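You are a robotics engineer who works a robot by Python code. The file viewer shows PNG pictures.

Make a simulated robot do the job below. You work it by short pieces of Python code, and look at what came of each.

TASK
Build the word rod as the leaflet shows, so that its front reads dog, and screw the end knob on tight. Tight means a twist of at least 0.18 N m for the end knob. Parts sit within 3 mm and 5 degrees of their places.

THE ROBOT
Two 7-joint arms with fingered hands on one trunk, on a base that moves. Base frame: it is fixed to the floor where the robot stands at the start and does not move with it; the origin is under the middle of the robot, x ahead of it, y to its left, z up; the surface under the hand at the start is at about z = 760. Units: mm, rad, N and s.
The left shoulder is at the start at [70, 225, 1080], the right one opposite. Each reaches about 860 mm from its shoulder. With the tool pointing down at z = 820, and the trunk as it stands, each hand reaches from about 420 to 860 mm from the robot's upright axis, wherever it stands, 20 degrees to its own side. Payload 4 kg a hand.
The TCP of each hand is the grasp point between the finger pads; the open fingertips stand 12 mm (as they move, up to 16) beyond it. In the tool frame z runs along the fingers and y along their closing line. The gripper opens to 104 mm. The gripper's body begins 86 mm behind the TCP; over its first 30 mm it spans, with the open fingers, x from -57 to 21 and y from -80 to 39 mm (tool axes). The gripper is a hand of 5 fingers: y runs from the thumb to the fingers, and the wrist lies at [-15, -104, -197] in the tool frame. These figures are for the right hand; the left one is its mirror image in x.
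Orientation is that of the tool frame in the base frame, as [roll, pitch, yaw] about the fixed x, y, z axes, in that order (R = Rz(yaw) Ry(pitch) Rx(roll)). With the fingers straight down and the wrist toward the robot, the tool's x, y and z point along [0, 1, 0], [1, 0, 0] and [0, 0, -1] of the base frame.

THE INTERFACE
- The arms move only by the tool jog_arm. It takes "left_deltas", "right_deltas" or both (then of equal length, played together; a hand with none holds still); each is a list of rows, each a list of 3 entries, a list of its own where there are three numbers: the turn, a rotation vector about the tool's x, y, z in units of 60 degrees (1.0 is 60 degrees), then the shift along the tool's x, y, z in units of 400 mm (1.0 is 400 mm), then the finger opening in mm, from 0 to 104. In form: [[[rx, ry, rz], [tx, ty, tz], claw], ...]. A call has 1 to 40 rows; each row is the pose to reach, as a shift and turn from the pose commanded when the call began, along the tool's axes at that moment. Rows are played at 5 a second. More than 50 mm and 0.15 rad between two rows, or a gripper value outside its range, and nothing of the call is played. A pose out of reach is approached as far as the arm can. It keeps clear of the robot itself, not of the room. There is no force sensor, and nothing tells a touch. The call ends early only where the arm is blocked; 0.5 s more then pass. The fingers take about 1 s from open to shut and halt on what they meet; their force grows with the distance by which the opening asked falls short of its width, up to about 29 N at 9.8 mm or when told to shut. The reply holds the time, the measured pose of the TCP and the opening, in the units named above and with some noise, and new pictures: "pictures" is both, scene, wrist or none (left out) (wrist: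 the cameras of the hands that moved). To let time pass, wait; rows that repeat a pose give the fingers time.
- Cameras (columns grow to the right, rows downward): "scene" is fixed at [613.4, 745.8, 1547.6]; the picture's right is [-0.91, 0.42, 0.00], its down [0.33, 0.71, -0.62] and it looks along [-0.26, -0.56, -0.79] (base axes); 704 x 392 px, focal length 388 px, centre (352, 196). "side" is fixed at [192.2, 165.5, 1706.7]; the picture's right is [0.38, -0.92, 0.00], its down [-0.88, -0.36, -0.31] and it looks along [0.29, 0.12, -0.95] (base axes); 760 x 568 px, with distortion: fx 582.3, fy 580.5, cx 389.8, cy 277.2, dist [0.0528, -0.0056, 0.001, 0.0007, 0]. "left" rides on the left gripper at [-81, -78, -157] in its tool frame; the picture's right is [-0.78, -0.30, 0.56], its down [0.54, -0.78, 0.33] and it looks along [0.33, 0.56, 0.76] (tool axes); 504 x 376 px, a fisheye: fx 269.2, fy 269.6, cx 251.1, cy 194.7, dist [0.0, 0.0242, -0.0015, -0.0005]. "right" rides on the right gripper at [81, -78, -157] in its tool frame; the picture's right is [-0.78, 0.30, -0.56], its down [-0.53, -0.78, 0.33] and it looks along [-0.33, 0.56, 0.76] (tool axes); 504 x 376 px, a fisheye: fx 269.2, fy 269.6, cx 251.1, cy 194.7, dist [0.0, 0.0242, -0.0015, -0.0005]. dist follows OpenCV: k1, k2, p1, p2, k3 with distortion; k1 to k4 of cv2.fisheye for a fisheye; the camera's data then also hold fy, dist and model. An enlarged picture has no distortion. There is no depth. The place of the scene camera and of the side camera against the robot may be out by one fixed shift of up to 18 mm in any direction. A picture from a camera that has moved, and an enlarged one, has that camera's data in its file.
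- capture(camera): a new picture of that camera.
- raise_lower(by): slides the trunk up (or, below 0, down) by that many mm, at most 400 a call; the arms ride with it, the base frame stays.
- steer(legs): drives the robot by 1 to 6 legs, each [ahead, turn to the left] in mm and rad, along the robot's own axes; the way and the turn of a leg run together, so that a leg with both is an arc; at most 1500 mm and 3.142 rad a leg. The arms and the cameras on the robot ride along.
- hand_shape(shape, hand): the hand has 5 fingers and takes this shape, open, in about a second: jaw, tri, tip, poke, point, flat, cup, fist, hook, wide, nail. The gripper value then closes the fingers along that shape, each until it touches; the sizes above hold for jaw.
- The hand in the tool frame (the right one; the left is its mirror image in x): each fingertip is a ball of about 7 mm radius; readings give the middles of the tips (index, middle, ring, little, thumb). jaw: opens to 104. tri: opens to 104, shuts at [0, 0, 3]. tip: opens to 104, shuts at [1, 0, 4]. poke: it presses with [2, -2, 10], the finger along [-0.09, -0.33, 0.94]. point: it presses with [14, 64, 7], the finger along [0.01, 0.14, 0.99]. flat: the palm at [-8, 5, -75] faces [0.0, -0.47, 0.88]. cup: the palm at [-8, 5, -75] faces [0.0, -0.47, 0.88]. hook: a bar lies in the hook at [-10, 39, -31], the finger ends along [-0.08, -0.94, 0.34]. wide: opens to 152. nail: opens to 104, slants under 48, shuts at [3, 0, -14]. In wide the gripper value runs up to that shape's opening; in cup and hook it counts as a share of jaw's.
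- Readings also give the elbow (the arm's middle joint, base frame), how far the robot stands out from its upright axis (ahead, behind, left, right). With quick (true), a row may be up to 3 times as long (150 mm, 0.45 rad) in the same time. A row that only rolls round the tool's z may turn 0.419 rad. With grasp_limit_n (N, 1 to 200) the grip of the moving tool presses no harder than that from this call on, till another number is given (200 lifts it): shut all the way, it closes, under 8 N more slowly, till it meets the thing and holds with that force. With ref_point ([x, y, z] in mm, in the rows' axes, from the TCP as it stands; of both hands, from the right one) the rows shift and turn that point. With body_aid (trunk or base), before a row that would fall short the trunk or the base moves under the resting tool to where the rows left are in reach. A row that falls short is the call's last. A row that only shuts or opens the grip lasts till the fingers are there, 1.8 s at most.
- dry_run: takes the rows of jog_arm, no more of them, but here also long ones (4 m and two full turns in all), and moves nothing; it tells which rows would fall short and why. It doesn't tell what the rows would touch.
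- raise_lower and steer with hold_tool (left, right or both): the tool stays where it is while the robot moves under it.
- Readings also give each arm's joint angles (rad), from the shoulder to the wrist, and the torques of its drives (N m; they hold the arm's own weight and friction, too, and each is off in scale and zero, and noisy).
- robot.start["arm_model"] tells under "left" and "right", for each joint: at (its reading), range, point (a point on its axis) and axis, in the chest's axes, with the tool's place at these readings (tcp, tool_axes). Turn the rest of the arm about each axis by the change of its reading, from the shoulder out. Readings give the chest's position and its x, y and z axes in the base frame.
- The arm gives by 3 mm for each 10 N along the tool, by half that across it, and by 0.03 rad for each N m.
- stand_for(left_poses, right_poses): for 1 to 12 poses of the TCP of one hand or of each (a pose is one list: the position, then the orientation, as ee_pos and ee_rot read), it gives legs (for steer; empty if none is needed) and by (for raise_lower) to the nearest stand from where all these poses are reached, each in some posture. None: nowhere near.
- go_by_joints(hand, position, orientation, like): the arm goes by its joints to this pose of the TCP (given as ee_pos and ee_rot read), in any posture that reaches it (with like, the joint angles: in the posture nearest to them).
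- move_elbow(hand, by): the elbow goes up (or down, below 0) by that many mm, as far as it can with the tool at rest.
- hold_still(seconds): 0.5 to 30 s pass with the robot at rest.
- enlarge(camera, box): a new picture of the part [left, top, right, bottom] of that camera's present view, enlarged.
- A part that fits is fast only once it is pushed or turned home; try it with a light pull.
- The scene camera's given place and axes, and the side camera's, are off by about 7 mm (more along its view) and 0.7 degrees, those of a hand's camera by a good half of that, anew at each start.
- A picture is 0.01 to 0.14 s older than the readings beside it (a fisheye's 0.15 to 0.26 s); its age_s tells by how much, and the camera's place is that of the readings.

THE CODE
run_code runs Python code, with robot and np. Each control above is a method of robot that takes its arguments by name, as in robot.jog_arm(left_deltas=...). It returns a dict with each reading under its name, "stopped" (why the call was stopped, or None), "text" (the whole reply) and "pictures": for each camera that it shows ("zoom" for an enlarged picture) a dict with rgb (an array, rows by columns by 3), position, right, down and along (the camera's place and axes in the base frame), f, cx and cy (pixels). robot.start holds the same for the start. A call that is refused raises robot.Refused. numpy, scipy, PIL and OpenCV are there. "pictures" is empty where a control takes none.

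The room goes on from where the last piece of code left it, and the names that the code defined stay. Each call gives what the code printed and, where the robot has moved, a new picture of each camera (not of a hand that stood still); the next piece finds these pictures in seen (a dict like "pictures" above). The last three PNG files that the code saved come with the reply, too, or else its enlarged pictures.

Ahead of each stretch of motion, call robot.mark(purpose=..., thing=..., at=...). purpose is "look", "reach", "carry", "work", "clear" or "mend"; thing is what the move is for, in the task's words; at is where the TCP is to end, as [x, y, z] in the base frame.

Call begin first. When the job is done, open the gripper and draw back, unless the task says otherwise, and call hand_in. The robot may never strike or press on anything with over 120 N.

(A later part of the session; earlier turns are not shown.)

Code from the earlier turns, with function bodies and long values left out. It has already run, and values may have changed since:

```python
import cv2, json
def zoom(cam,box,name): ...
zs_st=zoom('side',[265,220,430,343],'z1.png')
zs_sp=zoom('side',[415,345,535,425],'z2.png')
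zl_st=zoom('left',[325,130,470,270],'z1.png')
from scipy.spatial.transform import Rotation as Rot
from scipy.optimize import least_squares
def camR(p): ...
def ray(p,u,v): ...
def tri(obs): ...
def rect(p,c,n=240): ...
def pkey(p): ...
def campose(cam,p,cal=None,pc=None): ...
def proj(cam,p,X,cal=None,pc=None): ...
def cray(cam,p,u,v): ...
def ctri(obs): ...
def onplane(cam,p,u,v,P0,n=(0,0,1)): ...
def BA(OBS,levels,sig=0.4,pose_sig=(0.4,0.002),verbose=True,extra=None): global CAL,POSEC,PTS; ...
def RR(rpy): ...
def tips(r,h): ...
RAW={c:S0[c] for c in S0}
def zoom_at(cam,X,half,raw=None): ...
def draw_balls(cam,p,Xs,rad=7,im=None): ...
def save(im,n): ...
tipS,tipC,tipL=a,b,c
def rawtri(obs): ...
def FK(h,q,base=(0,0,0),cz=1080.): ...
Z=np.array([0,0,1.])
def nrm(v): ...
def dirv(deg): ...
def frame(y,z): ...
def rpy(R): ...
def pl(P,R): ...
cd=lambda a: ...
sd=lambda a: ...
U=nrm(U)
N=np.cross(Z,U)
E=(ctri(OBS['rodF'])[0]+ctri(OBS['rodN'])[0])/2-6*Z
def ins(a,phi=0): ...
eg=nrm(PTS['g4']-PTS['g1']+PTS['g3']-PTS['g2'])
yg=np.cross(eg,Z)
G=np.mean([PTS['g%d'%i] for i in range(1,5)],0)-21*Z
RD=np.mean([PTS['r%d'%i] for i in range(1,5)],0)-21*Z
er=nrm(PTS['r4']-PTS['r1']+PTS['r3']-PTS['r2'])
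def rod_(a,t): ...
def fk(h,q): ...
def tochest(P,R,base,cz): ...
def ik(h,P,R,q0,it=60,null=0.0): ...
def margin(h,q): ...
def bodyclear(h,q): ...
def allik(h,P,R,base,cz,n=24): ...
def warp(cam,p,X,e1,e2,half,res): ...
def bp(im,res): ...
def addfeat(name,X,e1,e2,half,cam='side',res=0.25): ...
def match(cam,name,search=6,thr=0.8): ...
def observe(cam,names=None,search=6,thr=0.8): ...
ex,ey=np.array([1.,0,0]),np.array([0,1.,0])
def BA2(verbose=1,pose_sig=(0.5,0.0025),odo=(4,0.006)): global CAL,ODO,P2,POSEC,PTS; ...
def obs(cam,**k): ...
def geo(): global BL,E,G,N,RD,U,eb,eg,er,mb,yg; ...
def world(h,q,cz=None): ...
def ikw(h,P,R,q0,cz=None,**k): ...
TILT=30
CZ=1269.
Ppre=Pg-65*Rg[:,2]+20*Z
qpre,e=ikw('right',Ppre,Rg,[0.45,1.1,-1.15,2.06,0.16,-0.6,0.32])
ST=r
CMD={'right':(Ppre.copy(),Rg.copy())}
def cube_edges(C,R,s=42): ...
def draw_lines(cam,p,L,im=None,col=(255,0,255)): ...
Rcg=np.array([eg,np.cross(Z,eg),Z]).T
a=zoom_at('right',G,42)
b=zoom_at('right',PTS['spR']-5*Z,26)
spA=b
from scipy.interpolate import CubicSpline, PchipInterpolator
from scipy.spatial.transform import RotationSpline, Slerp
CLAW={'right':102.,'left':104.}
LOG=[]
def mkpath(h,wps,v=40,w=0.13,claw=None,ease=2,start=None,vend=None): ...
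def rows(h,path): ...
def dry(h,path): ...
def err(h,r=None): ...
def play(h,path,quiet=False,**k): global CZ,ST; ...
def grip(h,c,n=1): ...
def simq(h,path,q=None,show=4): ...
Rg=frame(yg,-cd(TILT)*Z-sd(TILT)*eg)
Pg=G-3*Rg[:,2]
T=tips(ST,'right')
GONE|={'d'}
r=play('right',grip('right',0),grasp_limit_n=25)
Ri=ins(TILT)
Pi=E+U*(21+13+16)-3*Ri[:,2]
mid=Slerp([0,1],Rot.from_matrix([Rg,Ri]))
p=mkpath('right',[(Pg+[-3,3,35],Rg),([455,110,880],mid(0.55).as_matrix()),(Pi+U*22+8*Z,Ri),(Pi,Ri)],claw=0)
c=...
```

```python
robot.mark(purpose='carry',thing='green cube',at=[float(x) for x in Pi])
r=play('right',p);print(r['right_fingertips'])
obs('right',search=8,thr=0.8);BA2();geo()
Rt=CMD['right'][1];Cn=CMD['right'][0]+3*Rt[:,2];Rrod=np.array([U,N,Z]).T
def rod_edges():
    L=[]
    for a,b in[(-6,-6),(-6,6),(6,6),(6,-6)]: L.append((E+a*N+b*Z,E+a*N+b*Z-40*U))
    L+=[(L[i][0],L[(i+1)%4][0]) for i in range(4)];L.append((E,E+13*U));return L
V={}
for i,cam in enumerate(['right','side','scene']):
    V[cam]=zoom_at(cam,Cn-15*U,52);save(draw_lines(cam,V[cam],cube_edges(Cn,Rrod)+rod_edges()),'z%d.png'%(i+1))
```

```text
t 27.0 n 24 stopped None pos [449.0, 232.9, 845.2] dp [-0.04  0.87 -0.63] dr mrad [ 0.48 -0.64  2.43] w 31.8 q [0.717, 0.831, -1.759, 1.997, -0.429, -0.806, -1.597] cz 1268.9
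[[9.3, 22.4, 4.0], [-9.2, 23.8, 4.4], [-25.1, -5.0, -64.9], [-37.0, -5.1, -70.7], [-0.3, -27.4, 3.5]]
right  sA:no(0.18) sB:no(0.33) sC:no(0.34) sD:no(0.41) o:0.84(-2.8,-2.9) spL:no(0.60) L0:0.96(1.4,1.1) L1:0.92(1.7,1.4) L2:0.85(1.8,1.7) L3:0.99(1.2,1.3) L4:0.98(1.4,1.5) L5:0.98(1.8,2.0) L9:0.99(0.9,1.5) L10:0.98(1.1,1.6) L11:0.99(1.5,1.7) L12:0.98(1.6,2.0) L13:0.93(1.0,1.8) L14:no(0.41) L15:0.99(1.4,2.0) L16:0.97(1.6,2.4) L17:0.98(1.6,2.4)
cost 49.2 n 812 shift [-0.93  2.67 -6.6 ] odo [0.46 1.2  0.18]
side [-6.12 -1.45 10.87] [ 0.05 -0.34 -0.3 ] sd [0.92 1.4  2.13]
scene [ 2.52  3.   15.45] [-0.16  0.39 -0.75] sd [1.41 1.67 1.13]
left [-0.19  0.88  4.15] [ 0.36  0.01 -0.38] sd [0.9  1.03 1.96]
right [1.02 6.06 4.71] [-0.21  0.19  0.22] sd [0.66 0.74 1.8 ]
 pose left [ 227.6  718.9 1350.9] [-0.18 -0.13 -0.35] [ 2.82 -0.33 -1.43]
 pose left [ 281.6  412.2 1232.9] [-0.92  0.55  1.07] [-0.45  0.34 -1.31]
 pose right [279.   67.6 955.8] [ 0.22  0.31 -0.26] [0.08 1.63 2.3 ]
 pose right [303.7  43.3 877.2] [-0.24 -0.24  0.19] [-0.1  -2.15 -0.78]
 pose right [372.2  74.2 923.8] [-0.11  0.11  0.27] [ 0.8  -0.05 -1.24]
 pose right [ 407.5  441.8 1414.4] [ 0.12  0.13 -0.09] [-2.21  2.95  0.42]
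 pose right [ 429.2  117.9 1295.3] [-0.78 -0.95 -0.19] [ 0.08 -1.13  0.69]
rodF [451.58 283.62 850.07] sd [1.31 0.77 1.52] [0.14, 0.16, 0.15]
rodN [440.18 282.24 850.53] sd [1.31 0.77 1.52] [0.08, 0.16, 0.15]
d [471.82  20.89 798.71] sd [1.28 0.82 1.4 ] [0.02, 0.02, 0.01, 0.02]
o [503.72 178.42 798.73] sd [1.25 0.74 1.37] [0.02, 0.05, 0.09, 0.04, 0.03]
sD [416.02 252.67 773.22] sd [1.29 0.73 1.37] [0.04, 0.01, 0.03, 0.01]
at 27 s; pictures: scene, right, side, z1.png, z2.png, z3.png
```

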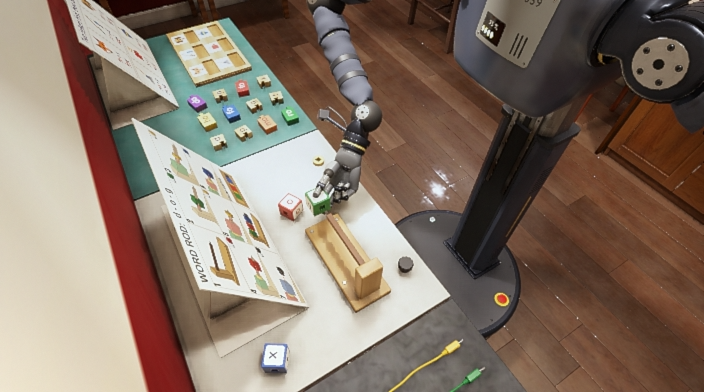

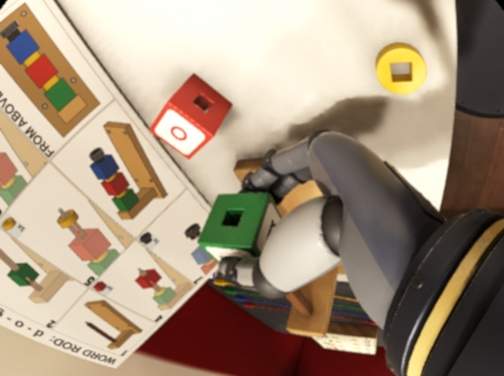

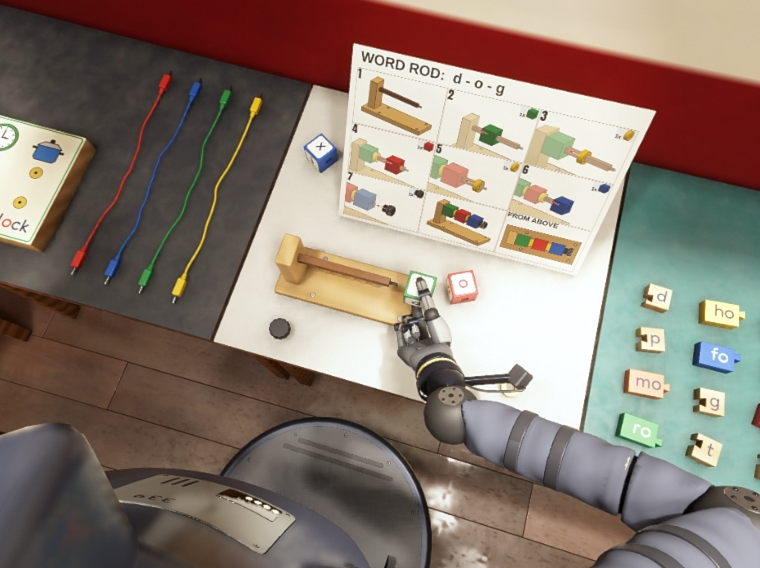

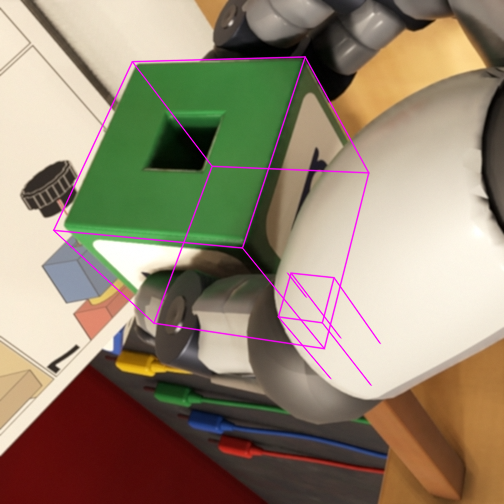

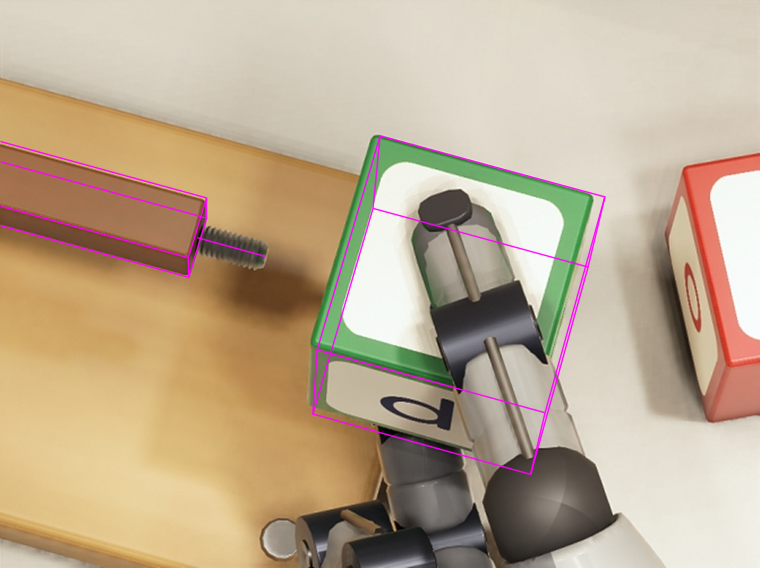

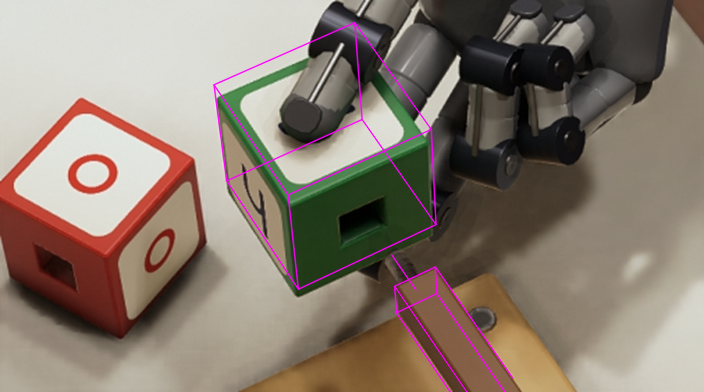

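```python
from scipy.ndimage import map_coordinates, gaussian_filter1d
def chan(im,kind):
    im=im.astype(np.float32)+6;r,g,b=im[...,0],im[...,1],im[...,2]
    if kind=='green': return np.clip((g-np.maximum(r,b))/g,0,0.25)*4
    if kind=='red': return np.clip((r-np.maximum(g,b))/r-0.18,0,0.3)/0.3
    if kind=='blue': return np.clip((b-np.maximum(r,g))/b-0.08,0,0.3)/0.3
    if kind=='yellow': return np.clip((np.minimum(r,g)-b)/np.maximum(r,g)-0.2,0,0.3)/0.3
    if kind=='brown': return np.clip((r-g)/r-0.22,0,0.1)/0.1
    if kind=='dark': return np.clip(1-np.log(im.mean(2)/40)/np.log(4),0,1)
    if kind=='lum': return np.log(im.mean(2))
def cube_model(s=42,lab=17.3,hole=6.6,bev=0.35):
    """samples: point, outward direction from the coloured side, kind, face normals"""
    S=[];I=np.eye(3);h=s/2
    for ax in(1,2):
        for sg in(-1,1):
            n=I[ax]*sg;a,b=I[0],I[3-ax]
            for e,t in((a,b),(-a,b),(b,a),(-b,a)):
                for k in np.linspace(-11,11,9): S.append((n*h+e*lab+t*k,t,-e,'lab',n,None))
    for i in range(3):
        j,k=[x for x in range(3) if x!=i]
        for sj in(-1,1):
            for sk in(-1,1):
                for t in np.linspace(-17,17,10): S.append((I[i]*t+(I[j]*sj+I[k]*sk)*(h-bev),I[i],nrm(I[j]*sj+I[k]*sk),'sil',I[j]*sj,I[k]*sk))
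    return S
def edge_meas(cam,p,im,C,R,S,wmm,thr=0.25):
    o,Rc=campose(cam,p);out=[]
    for si,(X,t,d,kind,n1,n2) in enumerate(S):
        Xw=C+R@X;v=nrm(o-Xw);a=v@(R@n1)
        if kind=='lab':
            if a<0.25: continue
        elif kind=='sil':
            b=v@(R@n2)
            if not(a*b<0 and min(abs(a),abs(b))>0.1): continue
        elif kind=='cyl':
            if abs(a)>0.06: continue
        q=proj(cam,p,np.array([Xw,Xw+R@t*0.5,Xw+R@d*0.5]));tt=q[1]-q[0]
        if np.linalg.norm(tt)<1e-6: continue
        nn=np.array([-tt[1],tt[0]])/np.linalg.norm(tt)
        if nn@(q[2]-q[0])<0: nn=-nn
        pm=p['f']/((Xw-o)@Rc[:,2]);w=max(3,wmm*pm);ss=np.arange(-w-3,w+3,0.5);tn=np.array([-nn[1],nn[0]])
        pts=q[0]+ss[:,None]*nn-0.5
        if pts.min()<1 or pts[:,0].max()>im.shape[1]-2 or pts[:,1].max()>im.shape[0]-2: continue
        pr=np.mean([map_coordinates(im,(pts+tn*k)[:,::-1].T,order=1) for k in(-1.5,0,1.5)],0)
        g=-gaussian_filter1d(pr,2.5,order=1)[6:-6];i=np.argmax(g*np.exp(-0.5*(ss[6:-6]/w)**2))
        if i<1 or i>len(g)-2 or g[i]*6.5<thr: continue
        den=g[i-1]-2*g[i]+g[i+1];of=ss[6:-6][i]+(0.25*(g[i-1]-g[i+1])/den if den<0 else 0)
        out.append((si,q[0]+of*nn,nn,pm))
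    return out
def fit(V,C,R,modelf,col,par=None,ws=(4,2.5,1.5,1,0.8),fix=None,show=True,prior=None,thr=0.25):
    par=np.zeros(0) if par is None else np.array(par,float);ims={c:chan(p['rgb'],col) for c,p in V.items()};C=np.array(C,float);C0,R0=C.copy(),R.copy()
    for w in ws:
        S=modelf(*par);M={c:edge_meas(c.split('_')[0],p,ims[c],C,R,S,w,thr) for c,p in V.items()}
        def res(x):
            Rx=Rot.from_rotvec(x[3:6]/100).as_matrix()@R;Sx=modelf(*x[6:]) if len(par) else S;r=[]
            for c,m in M.items():
                if not m: continue
                X=np.array([Sx[a[0]][0] for a in m]);q=proj(c.split('_')[0],V[c],C+x[:3]+X@Rx.T)
                r.append(np.sum((q-np.array([a[1] for a in m]))*np.array([a[2] for a in m]),1)/np.array([a[3] for a in m]))
            if prior is not None: r+=[(C+x[:3]-C0)*prior[0],(Rot.from_matrix(R0.T@Rx).as_rotvec())*prior[1]]
            return np.concatenate(r)
        s=least_squares(res,np.concatenate([np.zeros(6),par]),loss='cauchy',f_scale=max(0.15,w/5))
        C=C+s.x[:3];R=Rot.from_rotvec(s.x[3:6]/100).as_matrix()@R;par=s.x[6:]
    print('fit n',{c:len(m) for c,m in M.items()},'med res %.2f'%np.median(np.abs(s.fun)),par)
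    if show:
        for i,(c,p) in enumerate(V.items()):
            im=p['rgb'].copy();S=modelf(*par)
            for a in M[c]:
                q=proj(c.split('_')[0],p,C+R@S[a[0]][0])-0.5;cv2.circle(im,(int(q[0]*16),int(q[1]*16)),24,(255,0,255),-1,cv2.LINE_AA,4)
            save(im,'z%d.png'%(i+1))
    return C,R,par
VR={c:zoom_at(c,RD,45) for c in['right','side','scene']}
Rcr=np.array([er,np.cross(Z,er),Z]).T
Cr,Rr,par=fit(VR,RD,Rcr,lambda s,l:cube_model(s,l),'red',par=[42,17.3],ws=(2,1.5,1,0.8),show=False)
print('red',Cr,np.degrees(rpy(Rr)))
SZ,LAB=par
CM=cube_model(SZ,LAB)
def rel(C,R): 
    return 'u,n,z from rod end',Rrod.T@(C-E),'turn deg about u,n,z',np.degrees(Rot.from_matrix(Rrod.T@R).as_rotvec())
C1,R1,_=fit(V,Cn+[0,1.5,-1.5],Rrod,lambda:CM,'green');print(*rel(C1,R1))
for cs in(['side','scene'],['right']):
    a,b,_=fit({c:V[c] for c in cs},C1,R1,lambda:CM,'green',ws=(1.2,0.8),show=False);print(cs,*rel(a,b))
```

```text
fit n {'right': 76, 'side': 90, 'scene': 132} med res 0.08 [41.88 17.09]
red [503.7  178.49 777.66] [  -0.26   -0.18 -146.8 ]
fit n {'right': 63, 'side': 60, 'scene': 68} med res 0.11 []
u,n,z from rod end [47.49  1.1  -0.32] turn deg about u,n,z [ 0.29 -0.05 -0.29]
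fit n {'side': 60, 'scene': 68} med res 0.08 []
['side', 'scene'] u,n,z from rod end [47.6   1.09 -0.51] turn deg about u,n,z [ 0.24  0.01 -0.56]
fit n {'right': 62} med res 0.04 []
['right'] u,n,z from rod end [47.58  0.7  -0.17] turn deg about u,n,z [ 0.23 -0.04  0.48]
at 27 s; pictures: z1.png, z2.png, z3.png
```

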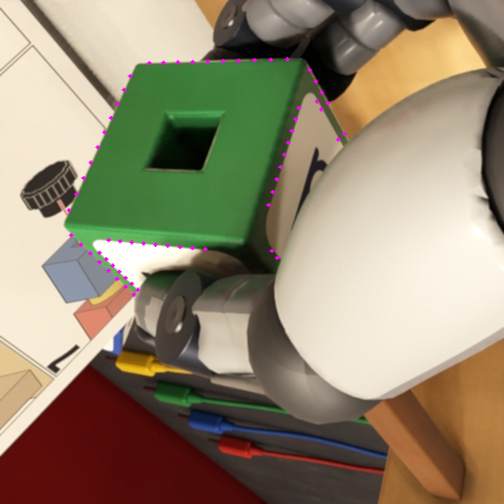

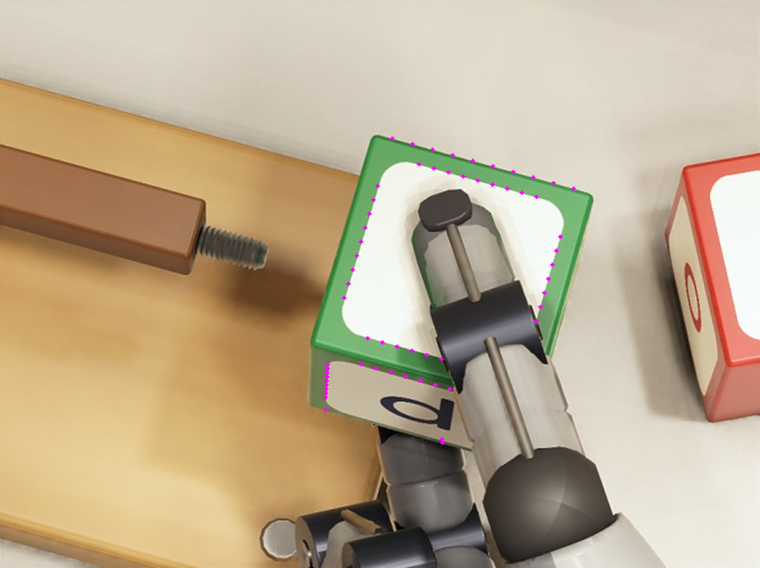

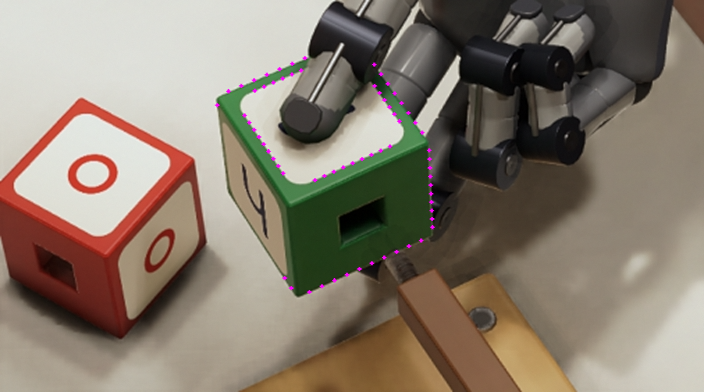

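```python
_chan=chan
def chan(im,kind):
    if kind=='rod':
        f=im.astype(np.float32)+6;return -np.log(f[...,1])*1.0+4*(f[...,0]-f[...,1])/f[...,0]
    return _chan(im,kind)
def rod_model(w=12,bev=0.2,L=125):
    S=[];I=np.eye(3);h=w/2
    for sj in(-1,1):
        for sk in(-1,1):
            for t in np.linspace(-L,-3,40): S.append((I[0]*t+(I[1]*sj+I[2]*sk)*(h-bev),I[0],nrm(I[1]*sj+I[2]*sk),'sil',I[1]*sj,I[2]*sk))
    for j,k in((1,2),(2,1)):
        for sj in(-1,1):
            for t in(-4.8,-4,4,4.8): S.append((-I[0]*bev+I[j]*sj*(h-bev)+I[k]*t,I[k],nrm(I[0]+I[j]*sj),'sil',I[0],I[j]*sj))
    return S
VRod={'side':zoom_at('side',E-65*U,62),'scene':zoom_at('scene',E-60*U,62),'left':zl_st,'side_2':tipS,'scene_2':tipC,'left_2':tipL}
E1,Rr1,par=fit(VRod,E,Rrod,lambda w:rod_model(w),'rod',par=[12],ws=(1.5,1,0.8),thr=0.2)
print(*rel(E1,Rr1))
E2,Rr2,par=fit({k:v for k,v in VRod.items() if not k.startswith('left')},E,Rrod,lambda:rod_model(par[0]),'rod',ws=(1.5,1,0.8),thr=0.2,show=False,prior=(0.01,300))
print(*rel(E2,Rr2))
import os
for f in['z4.png','z5.png','z6.png']: os.remove(f)
```

```text
fit n {'side': 72, 'scene': 87, 'left': 86, 'side_2': 25, 'scene_2': 39, 'left_2': 38} med res 0.06 [11.9]
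u,n,z from rod end [ 0.08 -0.13  0.24] turn deg about u,n,z [-0.31 -0.08  0.01]
fit n {'side': 72, 'scene': 87, 'side_2': 25, 'scene_2': 39} med res 0.02 []
u,n,z from rod end [ 0.24 -0.18  0.03] turn deg about u,n,z [-0.01 -0.01  0.  ]
at 27 s; pictures: z1.png, z2.png, z3.png
```

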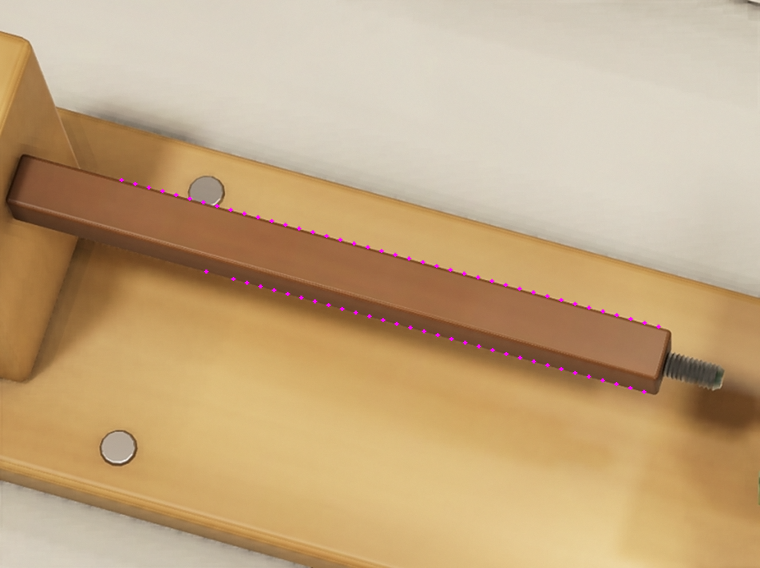

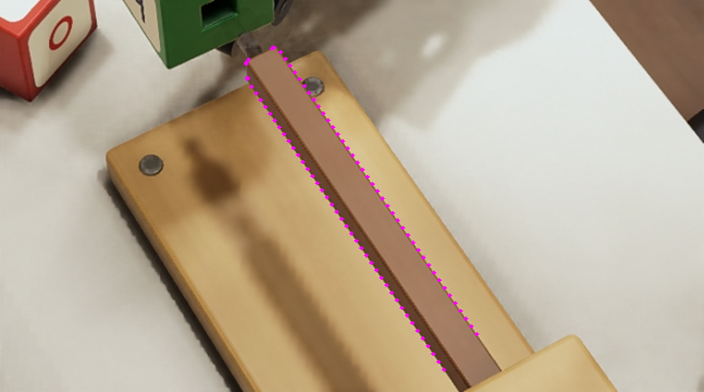

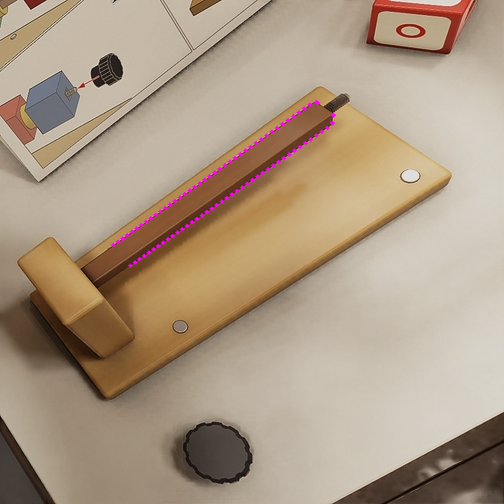

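```python
E=E+Rrod@[0.15,-0.16,0.12]
HOLD={}
def sethold(h,C,R):
    P,T=CMD[h];HOLD[h]=(T.T@(C-P),T.T@R)
def tcp_for(h,C,R):
    c,Q=HOLD[h];T=R@Q.T;return np.array(C)-T@c,T
def held(h):
    P,T=CMD[h];c,Q=HOLD[h];return P+T@c,T@Q
def at(u,n=0,z=0): return E+U*u+N*n+Z*z
def views(X,half,cams=('right','side','scene')):
    V={}
    for c in cams:
        if c in('left','right'): RAW[c]=robot.capture(camera=c)['pictures'][c]
        V[c]=zoom_at(c,X,half)
    return V
sethold('right',C1+Rrod@[0,0,-0.1],R1);print(HOLD)
tg=tcp_for('right',at(17),Rrod)
robot.mark(purpose='carry',thing='green cube',at=[float(x) for x in tcp_for('right',at(-127.5),Rrod)[0]])
p=mkpath('right',[tcp_for('right',at(32),Rrod),tg],v=7,ease=1,claw=0,vend=3)
r=play('right',p)
V=views(at(15),48);C1,R1,_=fit({c:V[c] for c in('side','scene')},*held('right'),lambda:CM,'green',ws=(3,2,1.2,0.8));print(*rel(C1,R1));save(V['right']['rgb'],'z3.png')
```

```text
{'right': (array([-1.03,  1.95,  5.1 ]), array([[ 0.86,  0.5 , -0.  ],
       [-0.  , -0.01, -1.  ],
       [-0.5 ,  0.86, -0.  ]]))}
t 28.6 n 7 stopped None pos [444.8, 262.8, 845.3] dp [ 0.52  0.8  -1.09] dr mrad [3.28 0.21 0.28] w 31.8 q [0.717, 0.747, -1.758, 1.986, -0.386, -0.869, -1.628] cz 1268.9
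fit n {'side': 59, 'scene': 63} med res 0.06 []
u,n,z from rod end [17.2   0.02 -0.3 ] turn deg about u,n,z [-0.01  0.27 -0.45]
at 29 s; pictures: scene, right, side, z1.png, z2.png, z3.png
```

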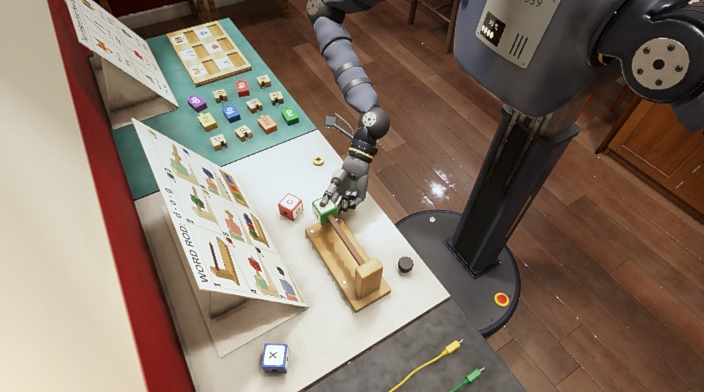

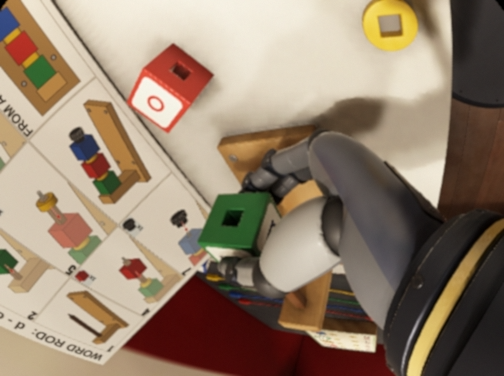

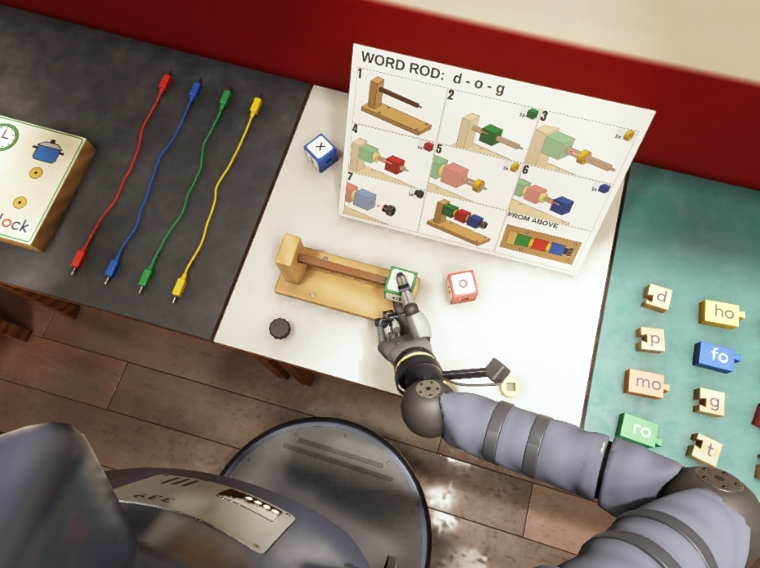

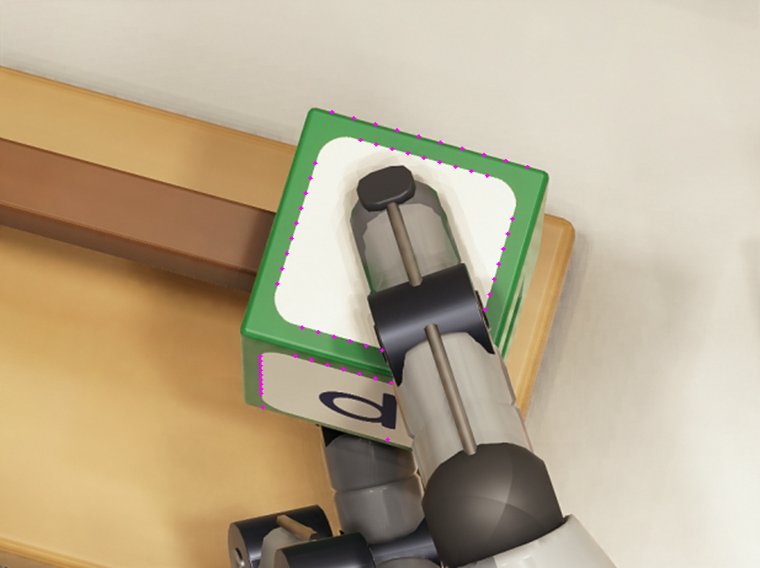

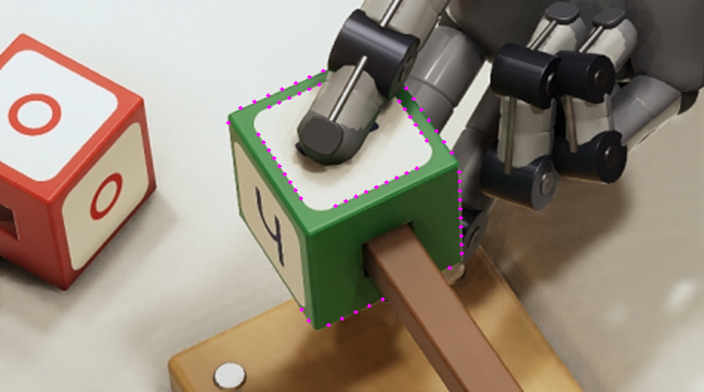

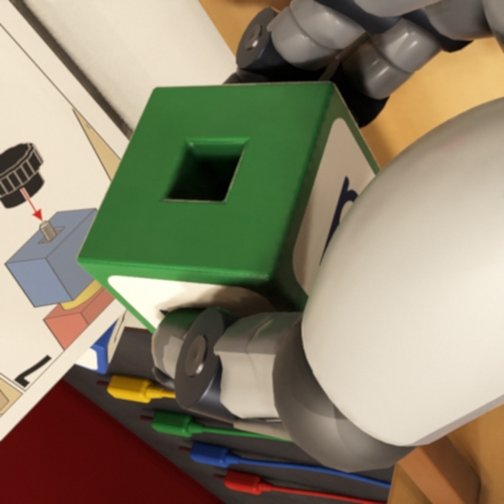

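```python
print('root u',(onplane('side',zs_st,158,154,E[2]+6)-E)@U,(onplane('side',zs_st,147,184,E[2]+6)-E)@U)
p=mkpath('right',[tcp_for('right',at(-128.6),Rrod)],v=14,ease=2,claw=0,vend=4)
r=play('right',p)
V=views(at(-127),55);C1,R1,_=fit({c:V[c] for c in('side','scene')},*held('right'),lambda:CM,'green',ws=(3,2,1.2,0.8));print(*rel(C1,R1));save(V['right']['rgb'],'z3.png')
```

```text
root u -147.34194848005754 -147.3960343826662
t 31.7 n 14 stopped None pos [428.5, 406.8, 846.5] dp [1.2  0.19 0.11] dr mrad [ 4.28  2.21 -3.72] w 30.9 q [0.693, 0.318, -1.724, 1.778, -0.279, -1.077, -1.719] cz 1268.9
fit n {'side': 90, 'scene': 56} med res 0.10 []
u,n,z from rod end [-127.16   -0.11    0.29] turn deg about u,n,z [-0.59  0.16 -0.1 ]
at 32 s; pictures: scene, right, side, z1.png, z2.png, z3.png
```

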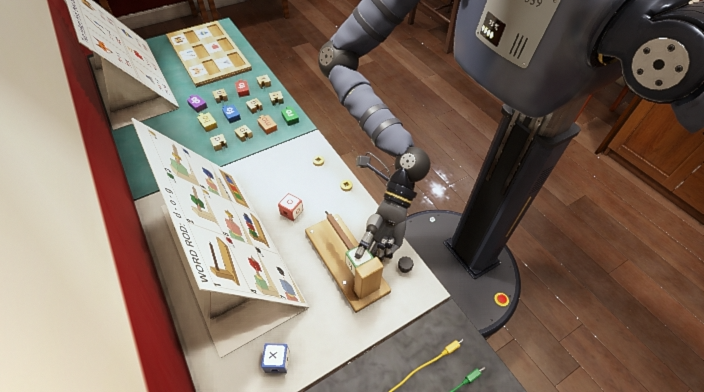

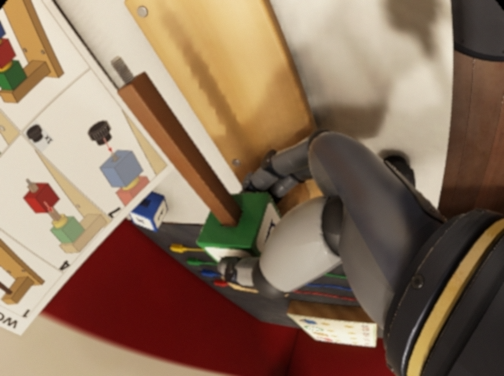

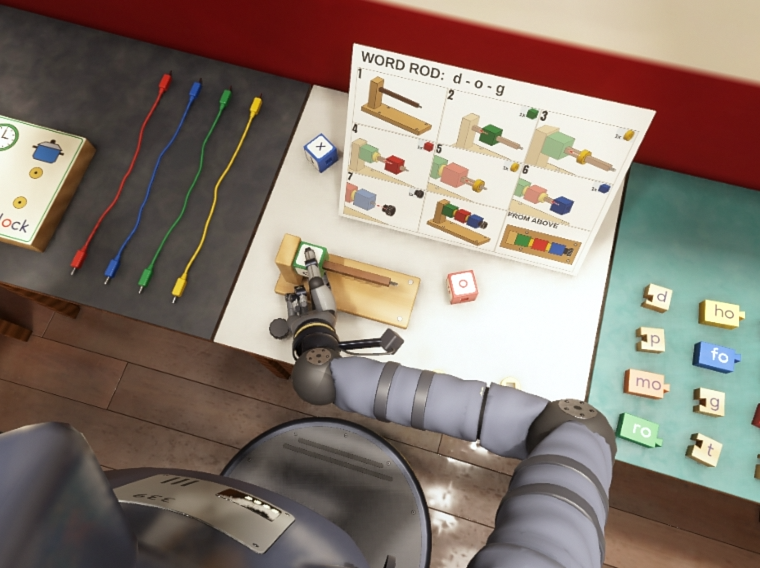

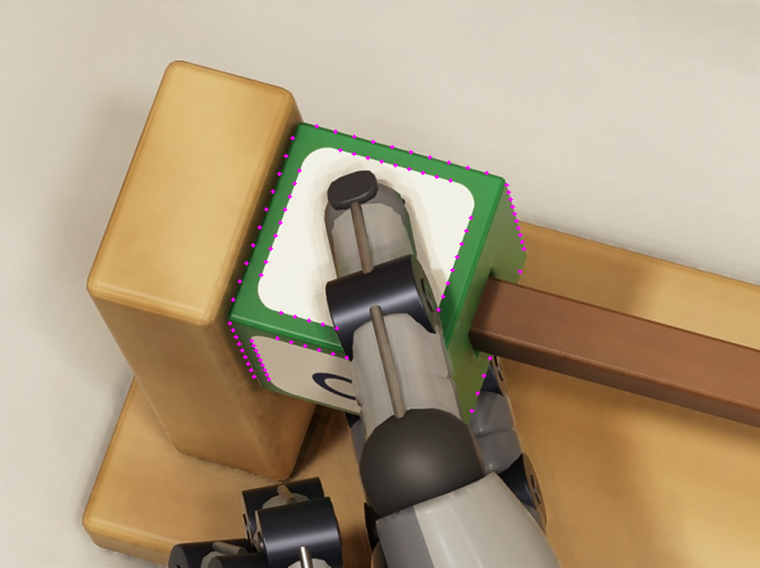

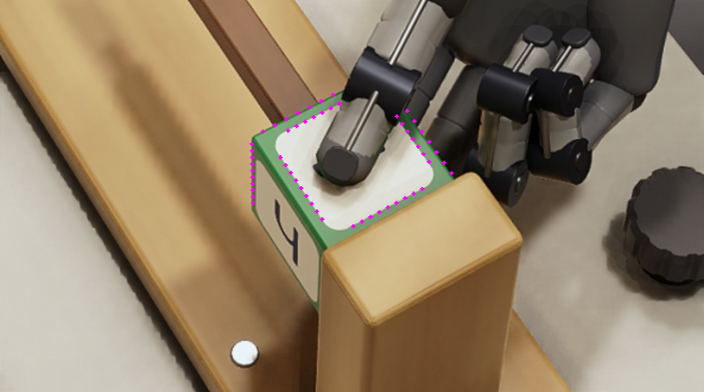

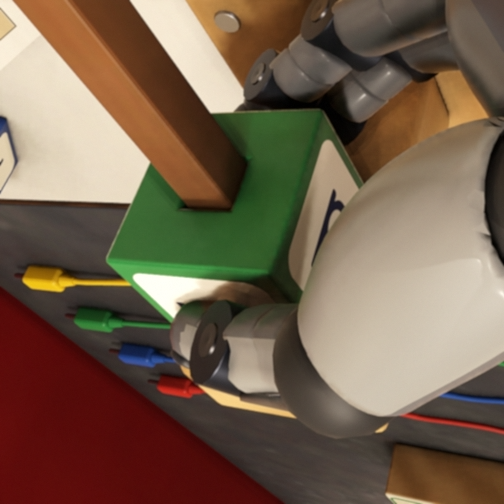

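```python
def tool(X,h='right'): P,R=CMD[h];return R.T@(X-P)
for nme,o in[('index PIP',[('side',V['side'],530,490),('right',V['right'],319,10)]),('index DIP',[('side',V['side'],497,373),('right',V['right'],259,72)]),
             ('ring PIP',[('side',V['side'],283,495),('scene',V['scene'],497,183)]),('ring DIP',[('side',V['side'],297,528),('scene',V['scene'],505,92)]),
             ('little PIP',[('side',V['side'],207,563),('scene',V['scene'],560,160)])]:
    X,e=ctri(o);print(nme,X,tool(X),e)
def ring_model(r=16,t=12,bev=0.3,n=72):
    S=[];I=np.eye(3)
    for a in np.linspace(0,2*np.pi,n,endpoint=False):
        e=np.array([0,np.cos(a),np.sin(a)]);tg=np.cross(I[0],e)
        for sg in(-1,1): S.append((e*(r-bev)+I[0]*sg*(t/2-bev),tg,nrm(e+I[0]*sg),'sil',I[0]*sg,e))
        for k in(-4,-2,0,2,4): S.append((e*r+I[0]*k,I[0],e,'cyl',e,None))
    return S
Rup=np.array([Z,ex,ey]).T
SP={}
for k,cs in[('spR',[(579,266),(635,268),(638,323),(582,322)]),('spL',[(127,215),(181,231),(166,285),(113,268)])]:
    VS={'side':zs_sp,'scene':zoom_at('scene',PTS[k],28)}
    if k=='spR': VS['right']=spA
    C,R,par=fit(VS,PTS[k]-6*Z,Rup,lambda r,t:ring_model(r,t),'yellow',par=[16,12],ws=(2,1.2,0.8),prior=(0.01,200),show=(k=='spR'))
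    Q=np.array([onplane('side',zs_sp,*c,C[2]+par[1]/2) for c in cs]);D=np.roll(Q,-1,0)-Q
    yaw=np.degrees(np.arctan2(D[:,1],D[:,0]))%90;print(k,C,'yaw',yaw,'len',np.linalg.norm(D,axis=1),Q.mean(0));SP[k]=(C,yaw.mean())
B=30
for k in SP:
    for psi in(SP[k][1],SP[k][1]+90):
        y=dirv(psi);xh=np.cross(y,-Z);R=frame(y,-cd(B)*Z+sd(B)*xh)
        print(k,round(psi),'turns',np.degrees(Rot.from_matrix(CMD['right'][1].T@R).magnitude()).round(),np.degrees(Rot.from_matrix(ins(90-B).T@R).magnitude()).round(),ikw('right',SP[k][0],R,qpre))
```

```text
index PIP [415.45 374.19 803.71] [ 18.93  42.73 -28.78] [0.94, 0.94]
index DIP [433.4  388.97 810.08] [17.88 36.28 -5.57] [0.85, 0.85]
ring PIP [388.02 413.27 828.35] [-28.87  18.24 -27.32] [1.29, 1.29]
ring DIP [379.05 400.4  852.65] [-24.05  -6.01 -42.32] [0.33, 0.33]
little PIP [369.48 418.06 835.61] [-43.86  11.08 -39.29] [0.1, 0.1]
fit n {'side': 94, 'scene': 79, 'right': 86} med res 0.07 [15.94 11.34]
spR [383.05  49.84 762.71] yaw [20.77 22.11 21.8  22.33] len [13.91 13.55 13.86 13.8 ] [383.09  49.44 768.38]
fit n {'side': 130, 'scene': 76} med res 0.07 [15.97 11.29]
spL [349.01 159.46 762.67] yaw [6.21 5.75 5.   6.73] len [13.98 14.01 13.75 13.72] [349.02 159.21 768.32]
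spR 22 turns 149.0 129.0 (array([ 0.77,  1.24, -1.81,  1.72,  0.76,  0.13,  0.94]), np.float64(5.043657909669858e-06))
spR 112 turns 149.0 169.0 (array([ 0.89,  0.75, -1.56,  1.13,  2.02, -1.4 , -1.5 ]), np.float64(1.6980113511645165e-06))
spL 6 turns 138.0 120.0 (array([-0.13,  0.93, -0.83,  1.98, -0.04, -0.46,  1.49]), np.float64(1.4840746594666084e-06))
spL 96 turns 159.0 179.0 (array([ 0.82,  0.75, -1.53,  1.4 ,  2.  , -1.07, -1.1 ]), np.float64(7.595072404003695e-07))
at 32 s; pictures: z1.png, z2.png, z3.png
```

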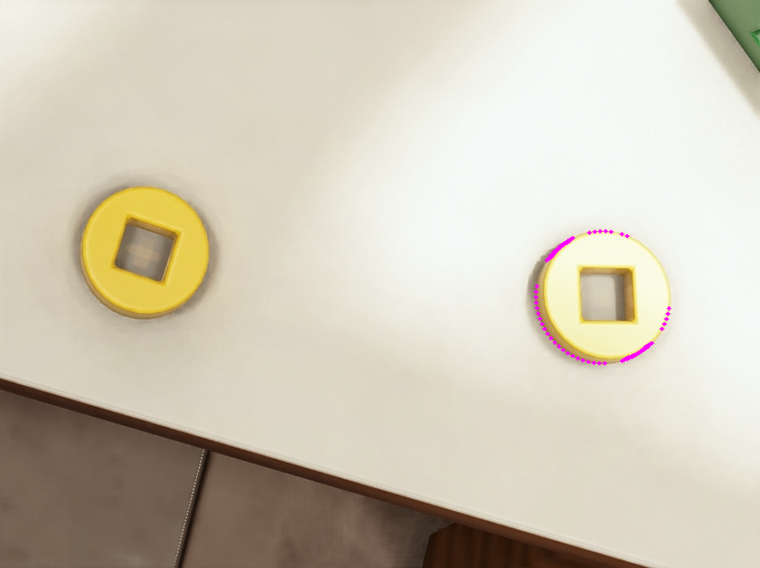

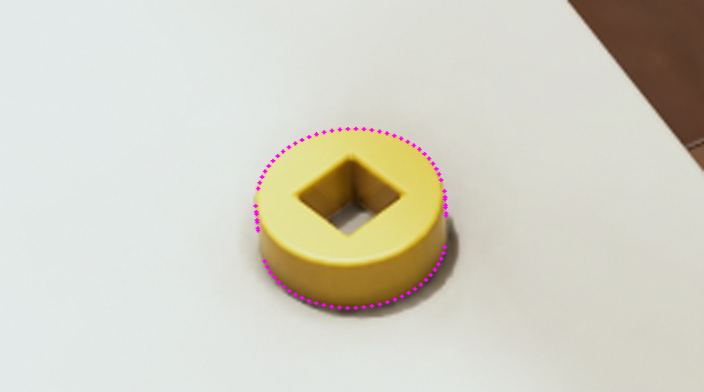

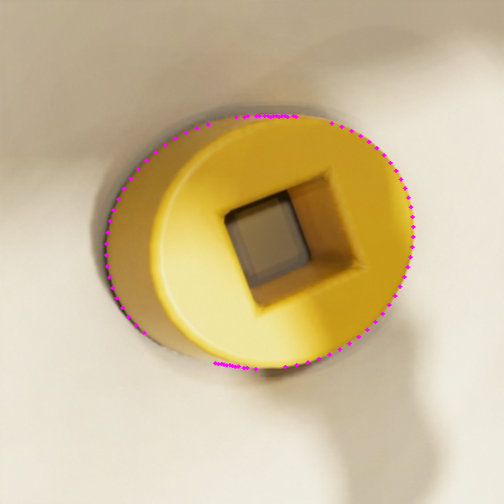

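```python
print('thumb end',tool(onplane('side',V['side'],338,174,E[2]+26)),tool(onplane('scene',V['scene'],336,186,E[2]+26)),r['right_fingertips'])
ZT=756.7
def spacer_grasp(k,B,psi=None,hball=8.5):
    C,yaw=SP[k];psi=yaw if psi is None else psi;y=dirv(psi);xh=np.cross(y,-Z);R=frame(y,-cd(B)*Z+sd(B)*xh)
    return np.array([C[0],C[1],ZT+hball])-R@[0.5,1.5,4],R
Ps,Rs=spacer_grasp('spL',30)
P0,R0=CMD['right'];mid=Slerp([0,1],Rot.from_matrix([R0,Rs]))
Ppre=Ps+45*Z-10*Rs[:,2]
robot.mark(purpose='clear',thing='green cube',at=[float(x) for x in P0-50*R0[:,2]])
play('right',grip('right',56))
p=mkpath('right',[(P0-42*R0[:,2]+2*Z,R0),([372,310,868],mid(0.22).as_matrix()),([355,205,860],mid(0.7).as_matrix()),(Ppre,Rs)],claw=56)
simq('right',p);dry('right',p)
HP=np.array([[0,60,-10],[18,55,-30],[-38,18,-18],[-52,11,-30],[-58,39,-70],[24,39,-70],[-58,-68,-100],[81,-78,-157],[-15,-104,-197]])
for P,R,c in p[::2]:
    X=P+HP@R.T;i=X[:,2].argmin();print(P.round(),'lowest',i,X[i].round(),'cam',X[7].round(),'wrist',X[8].round())
```

```text
thumb end [ -1.74 -24.1   17.97] [ -0.27 -24.1   16.36] [[9.3, 22.4, 4.0], [-6.8, 22.8, 4.2], [-25.3, -4.1, -64.6], [-37.0, -5.1, -70.7], [0.8, -26.5, 3.2]]
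t 33.2 n 1 stopped None pos [427.8, 407.1, 846.5] dp [0.5  0.49 0.11] dr mrad [ 4.08  0.81 -0.72] w 56.9 q [0.693, 0.318, -1.724, 1.78, -0.278, -1.077, -1.719] cz 1268.9
0 [416. 399. 847.] [ 0.68  0.34 -1.73  1.82 -0.3  -1.09 -1.73] elb [ 291.   -8. 1019.] err 0.000
4 [375. 327. 865.] [ 0.73  0.59 -1.87  2.08 -0.39 -1.12 -1.97] elb [ 287.  -85. 1053.] err 0.000
8 [365. 275. 867.] [ 0.88  0.79 -2.04  2.18 -0.44 -1.   -2.36] elb [ 292. -138. 1106.] err 0.000
12 [358. 230. 864.] [ 1.06  0.93 -2.21  2.22 -0.48 -0.88 -2.77] elb [ 289. -172. 1156.] err 0.000
16 [353. 189. 854.] [ 1.39  0.9  -2.57  2.23 -0.56 -0.88 -3.  ] elb [ 319. -164. 1213.] err 0.046
17 [352. 179. 848.] [ 1.43  0.88 -2.57  2.23 -0.59 -0.87 -3.  ] elb [ 325. -161. 1223.] err 0.204
18 [350. 170. 840.] [ 1.48  0.87 -2.57  2.22 -0.63 -0.87 -3.  ] elb [ 329. -158. 1233.] err 0.360
19 [349. 161. 831.] [ 1.53  0.87 -2.57  2.22 -0.67 -0.86 -3.  ] elb [ 331. -157. 1242.] err 0.514
20 [349. 155. 825.] [ 1.56  0.87 -2.57  2.22 -0.7  -0.84 -3.  ] elb [ 332. -157. 1249.] err 0.615
21 [348. 152. 822.] [ 1.57  0.87 -2.57  2.22 -0.71 -0.84 -3.  ] elb [ 332. -157. 1253.] err 0.665
worst margin 0.00
dry: right hand would fall short: row 18, 19, 20, 21, 22 (row 18: joint 3, 7 at its end (1 is at the shoulder); short by 12.0 mm and 0.14 rad; another posture of the arm reaches the last pose; with body_aid the robot looks for a place from which the rows are in reach)
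right fingertips at the last pose, as now bent (base frame): [[382.0, 165.0, 823.0], [384.0, 151.0, 815.0], [345.0, 102.0, 859.0], [347.0, 88.0, 858.0], [312.0, 150.0, 819.0]]
[416. 399. 847.] lowest 0 [408. 393. 787.] cam [340. 240. 925.] wrist [250. 293. 952.]
[383. 355. 855.] lowest 0 [377. 345. 795.] cam [313. 196. 940.] wrist [219. 244. 959.]
[375. 327. 865.] lowest 0 [380. 308. 807.] cam [321. 172. 967.] wrist [219. 206. 969.]
[370. 301. 868.] lowest 4 [301. 255. 815.] cam [328. 156. 988.] wrist [223. 171. 974.]
[365. 275. 867.] lowest 4 [312. 210. 816.] cam [ 332.  144. 1005.] wrist [228. 138. 978.]
[362. 252. 866.] lowest 4 [326. 172. 820.] cam [ 332.  137. 1019.] wrist [235. 110. 983.]
[358. 230. 864.] lowest 4 [342. 139. 828.] cam [ 328.  136. 1029.] wrist [242.  86. 989.]
[356. 209. 861.] lowest 3 [338. 157. 833.] cam [ 319.  136. 1036.] wrist [248.  67. 995.]
[353. 189. 854.] lowest 3 [348. 131. 834.] cam [ 307.  136. 1034.] wrist [253.  51. 998.]
[350. 170. 840.] lowest 2 [365. 128. 828.] cam [ 290.  137. 1020.] wrist [256.  39. 994.]
[349. 155. 825.] lowest 2 [370. 114. 820.] cam [ 275.  136. 1003.] wrist [256.  32. 987.]
at 33 s; pictures: scene, right, side
```

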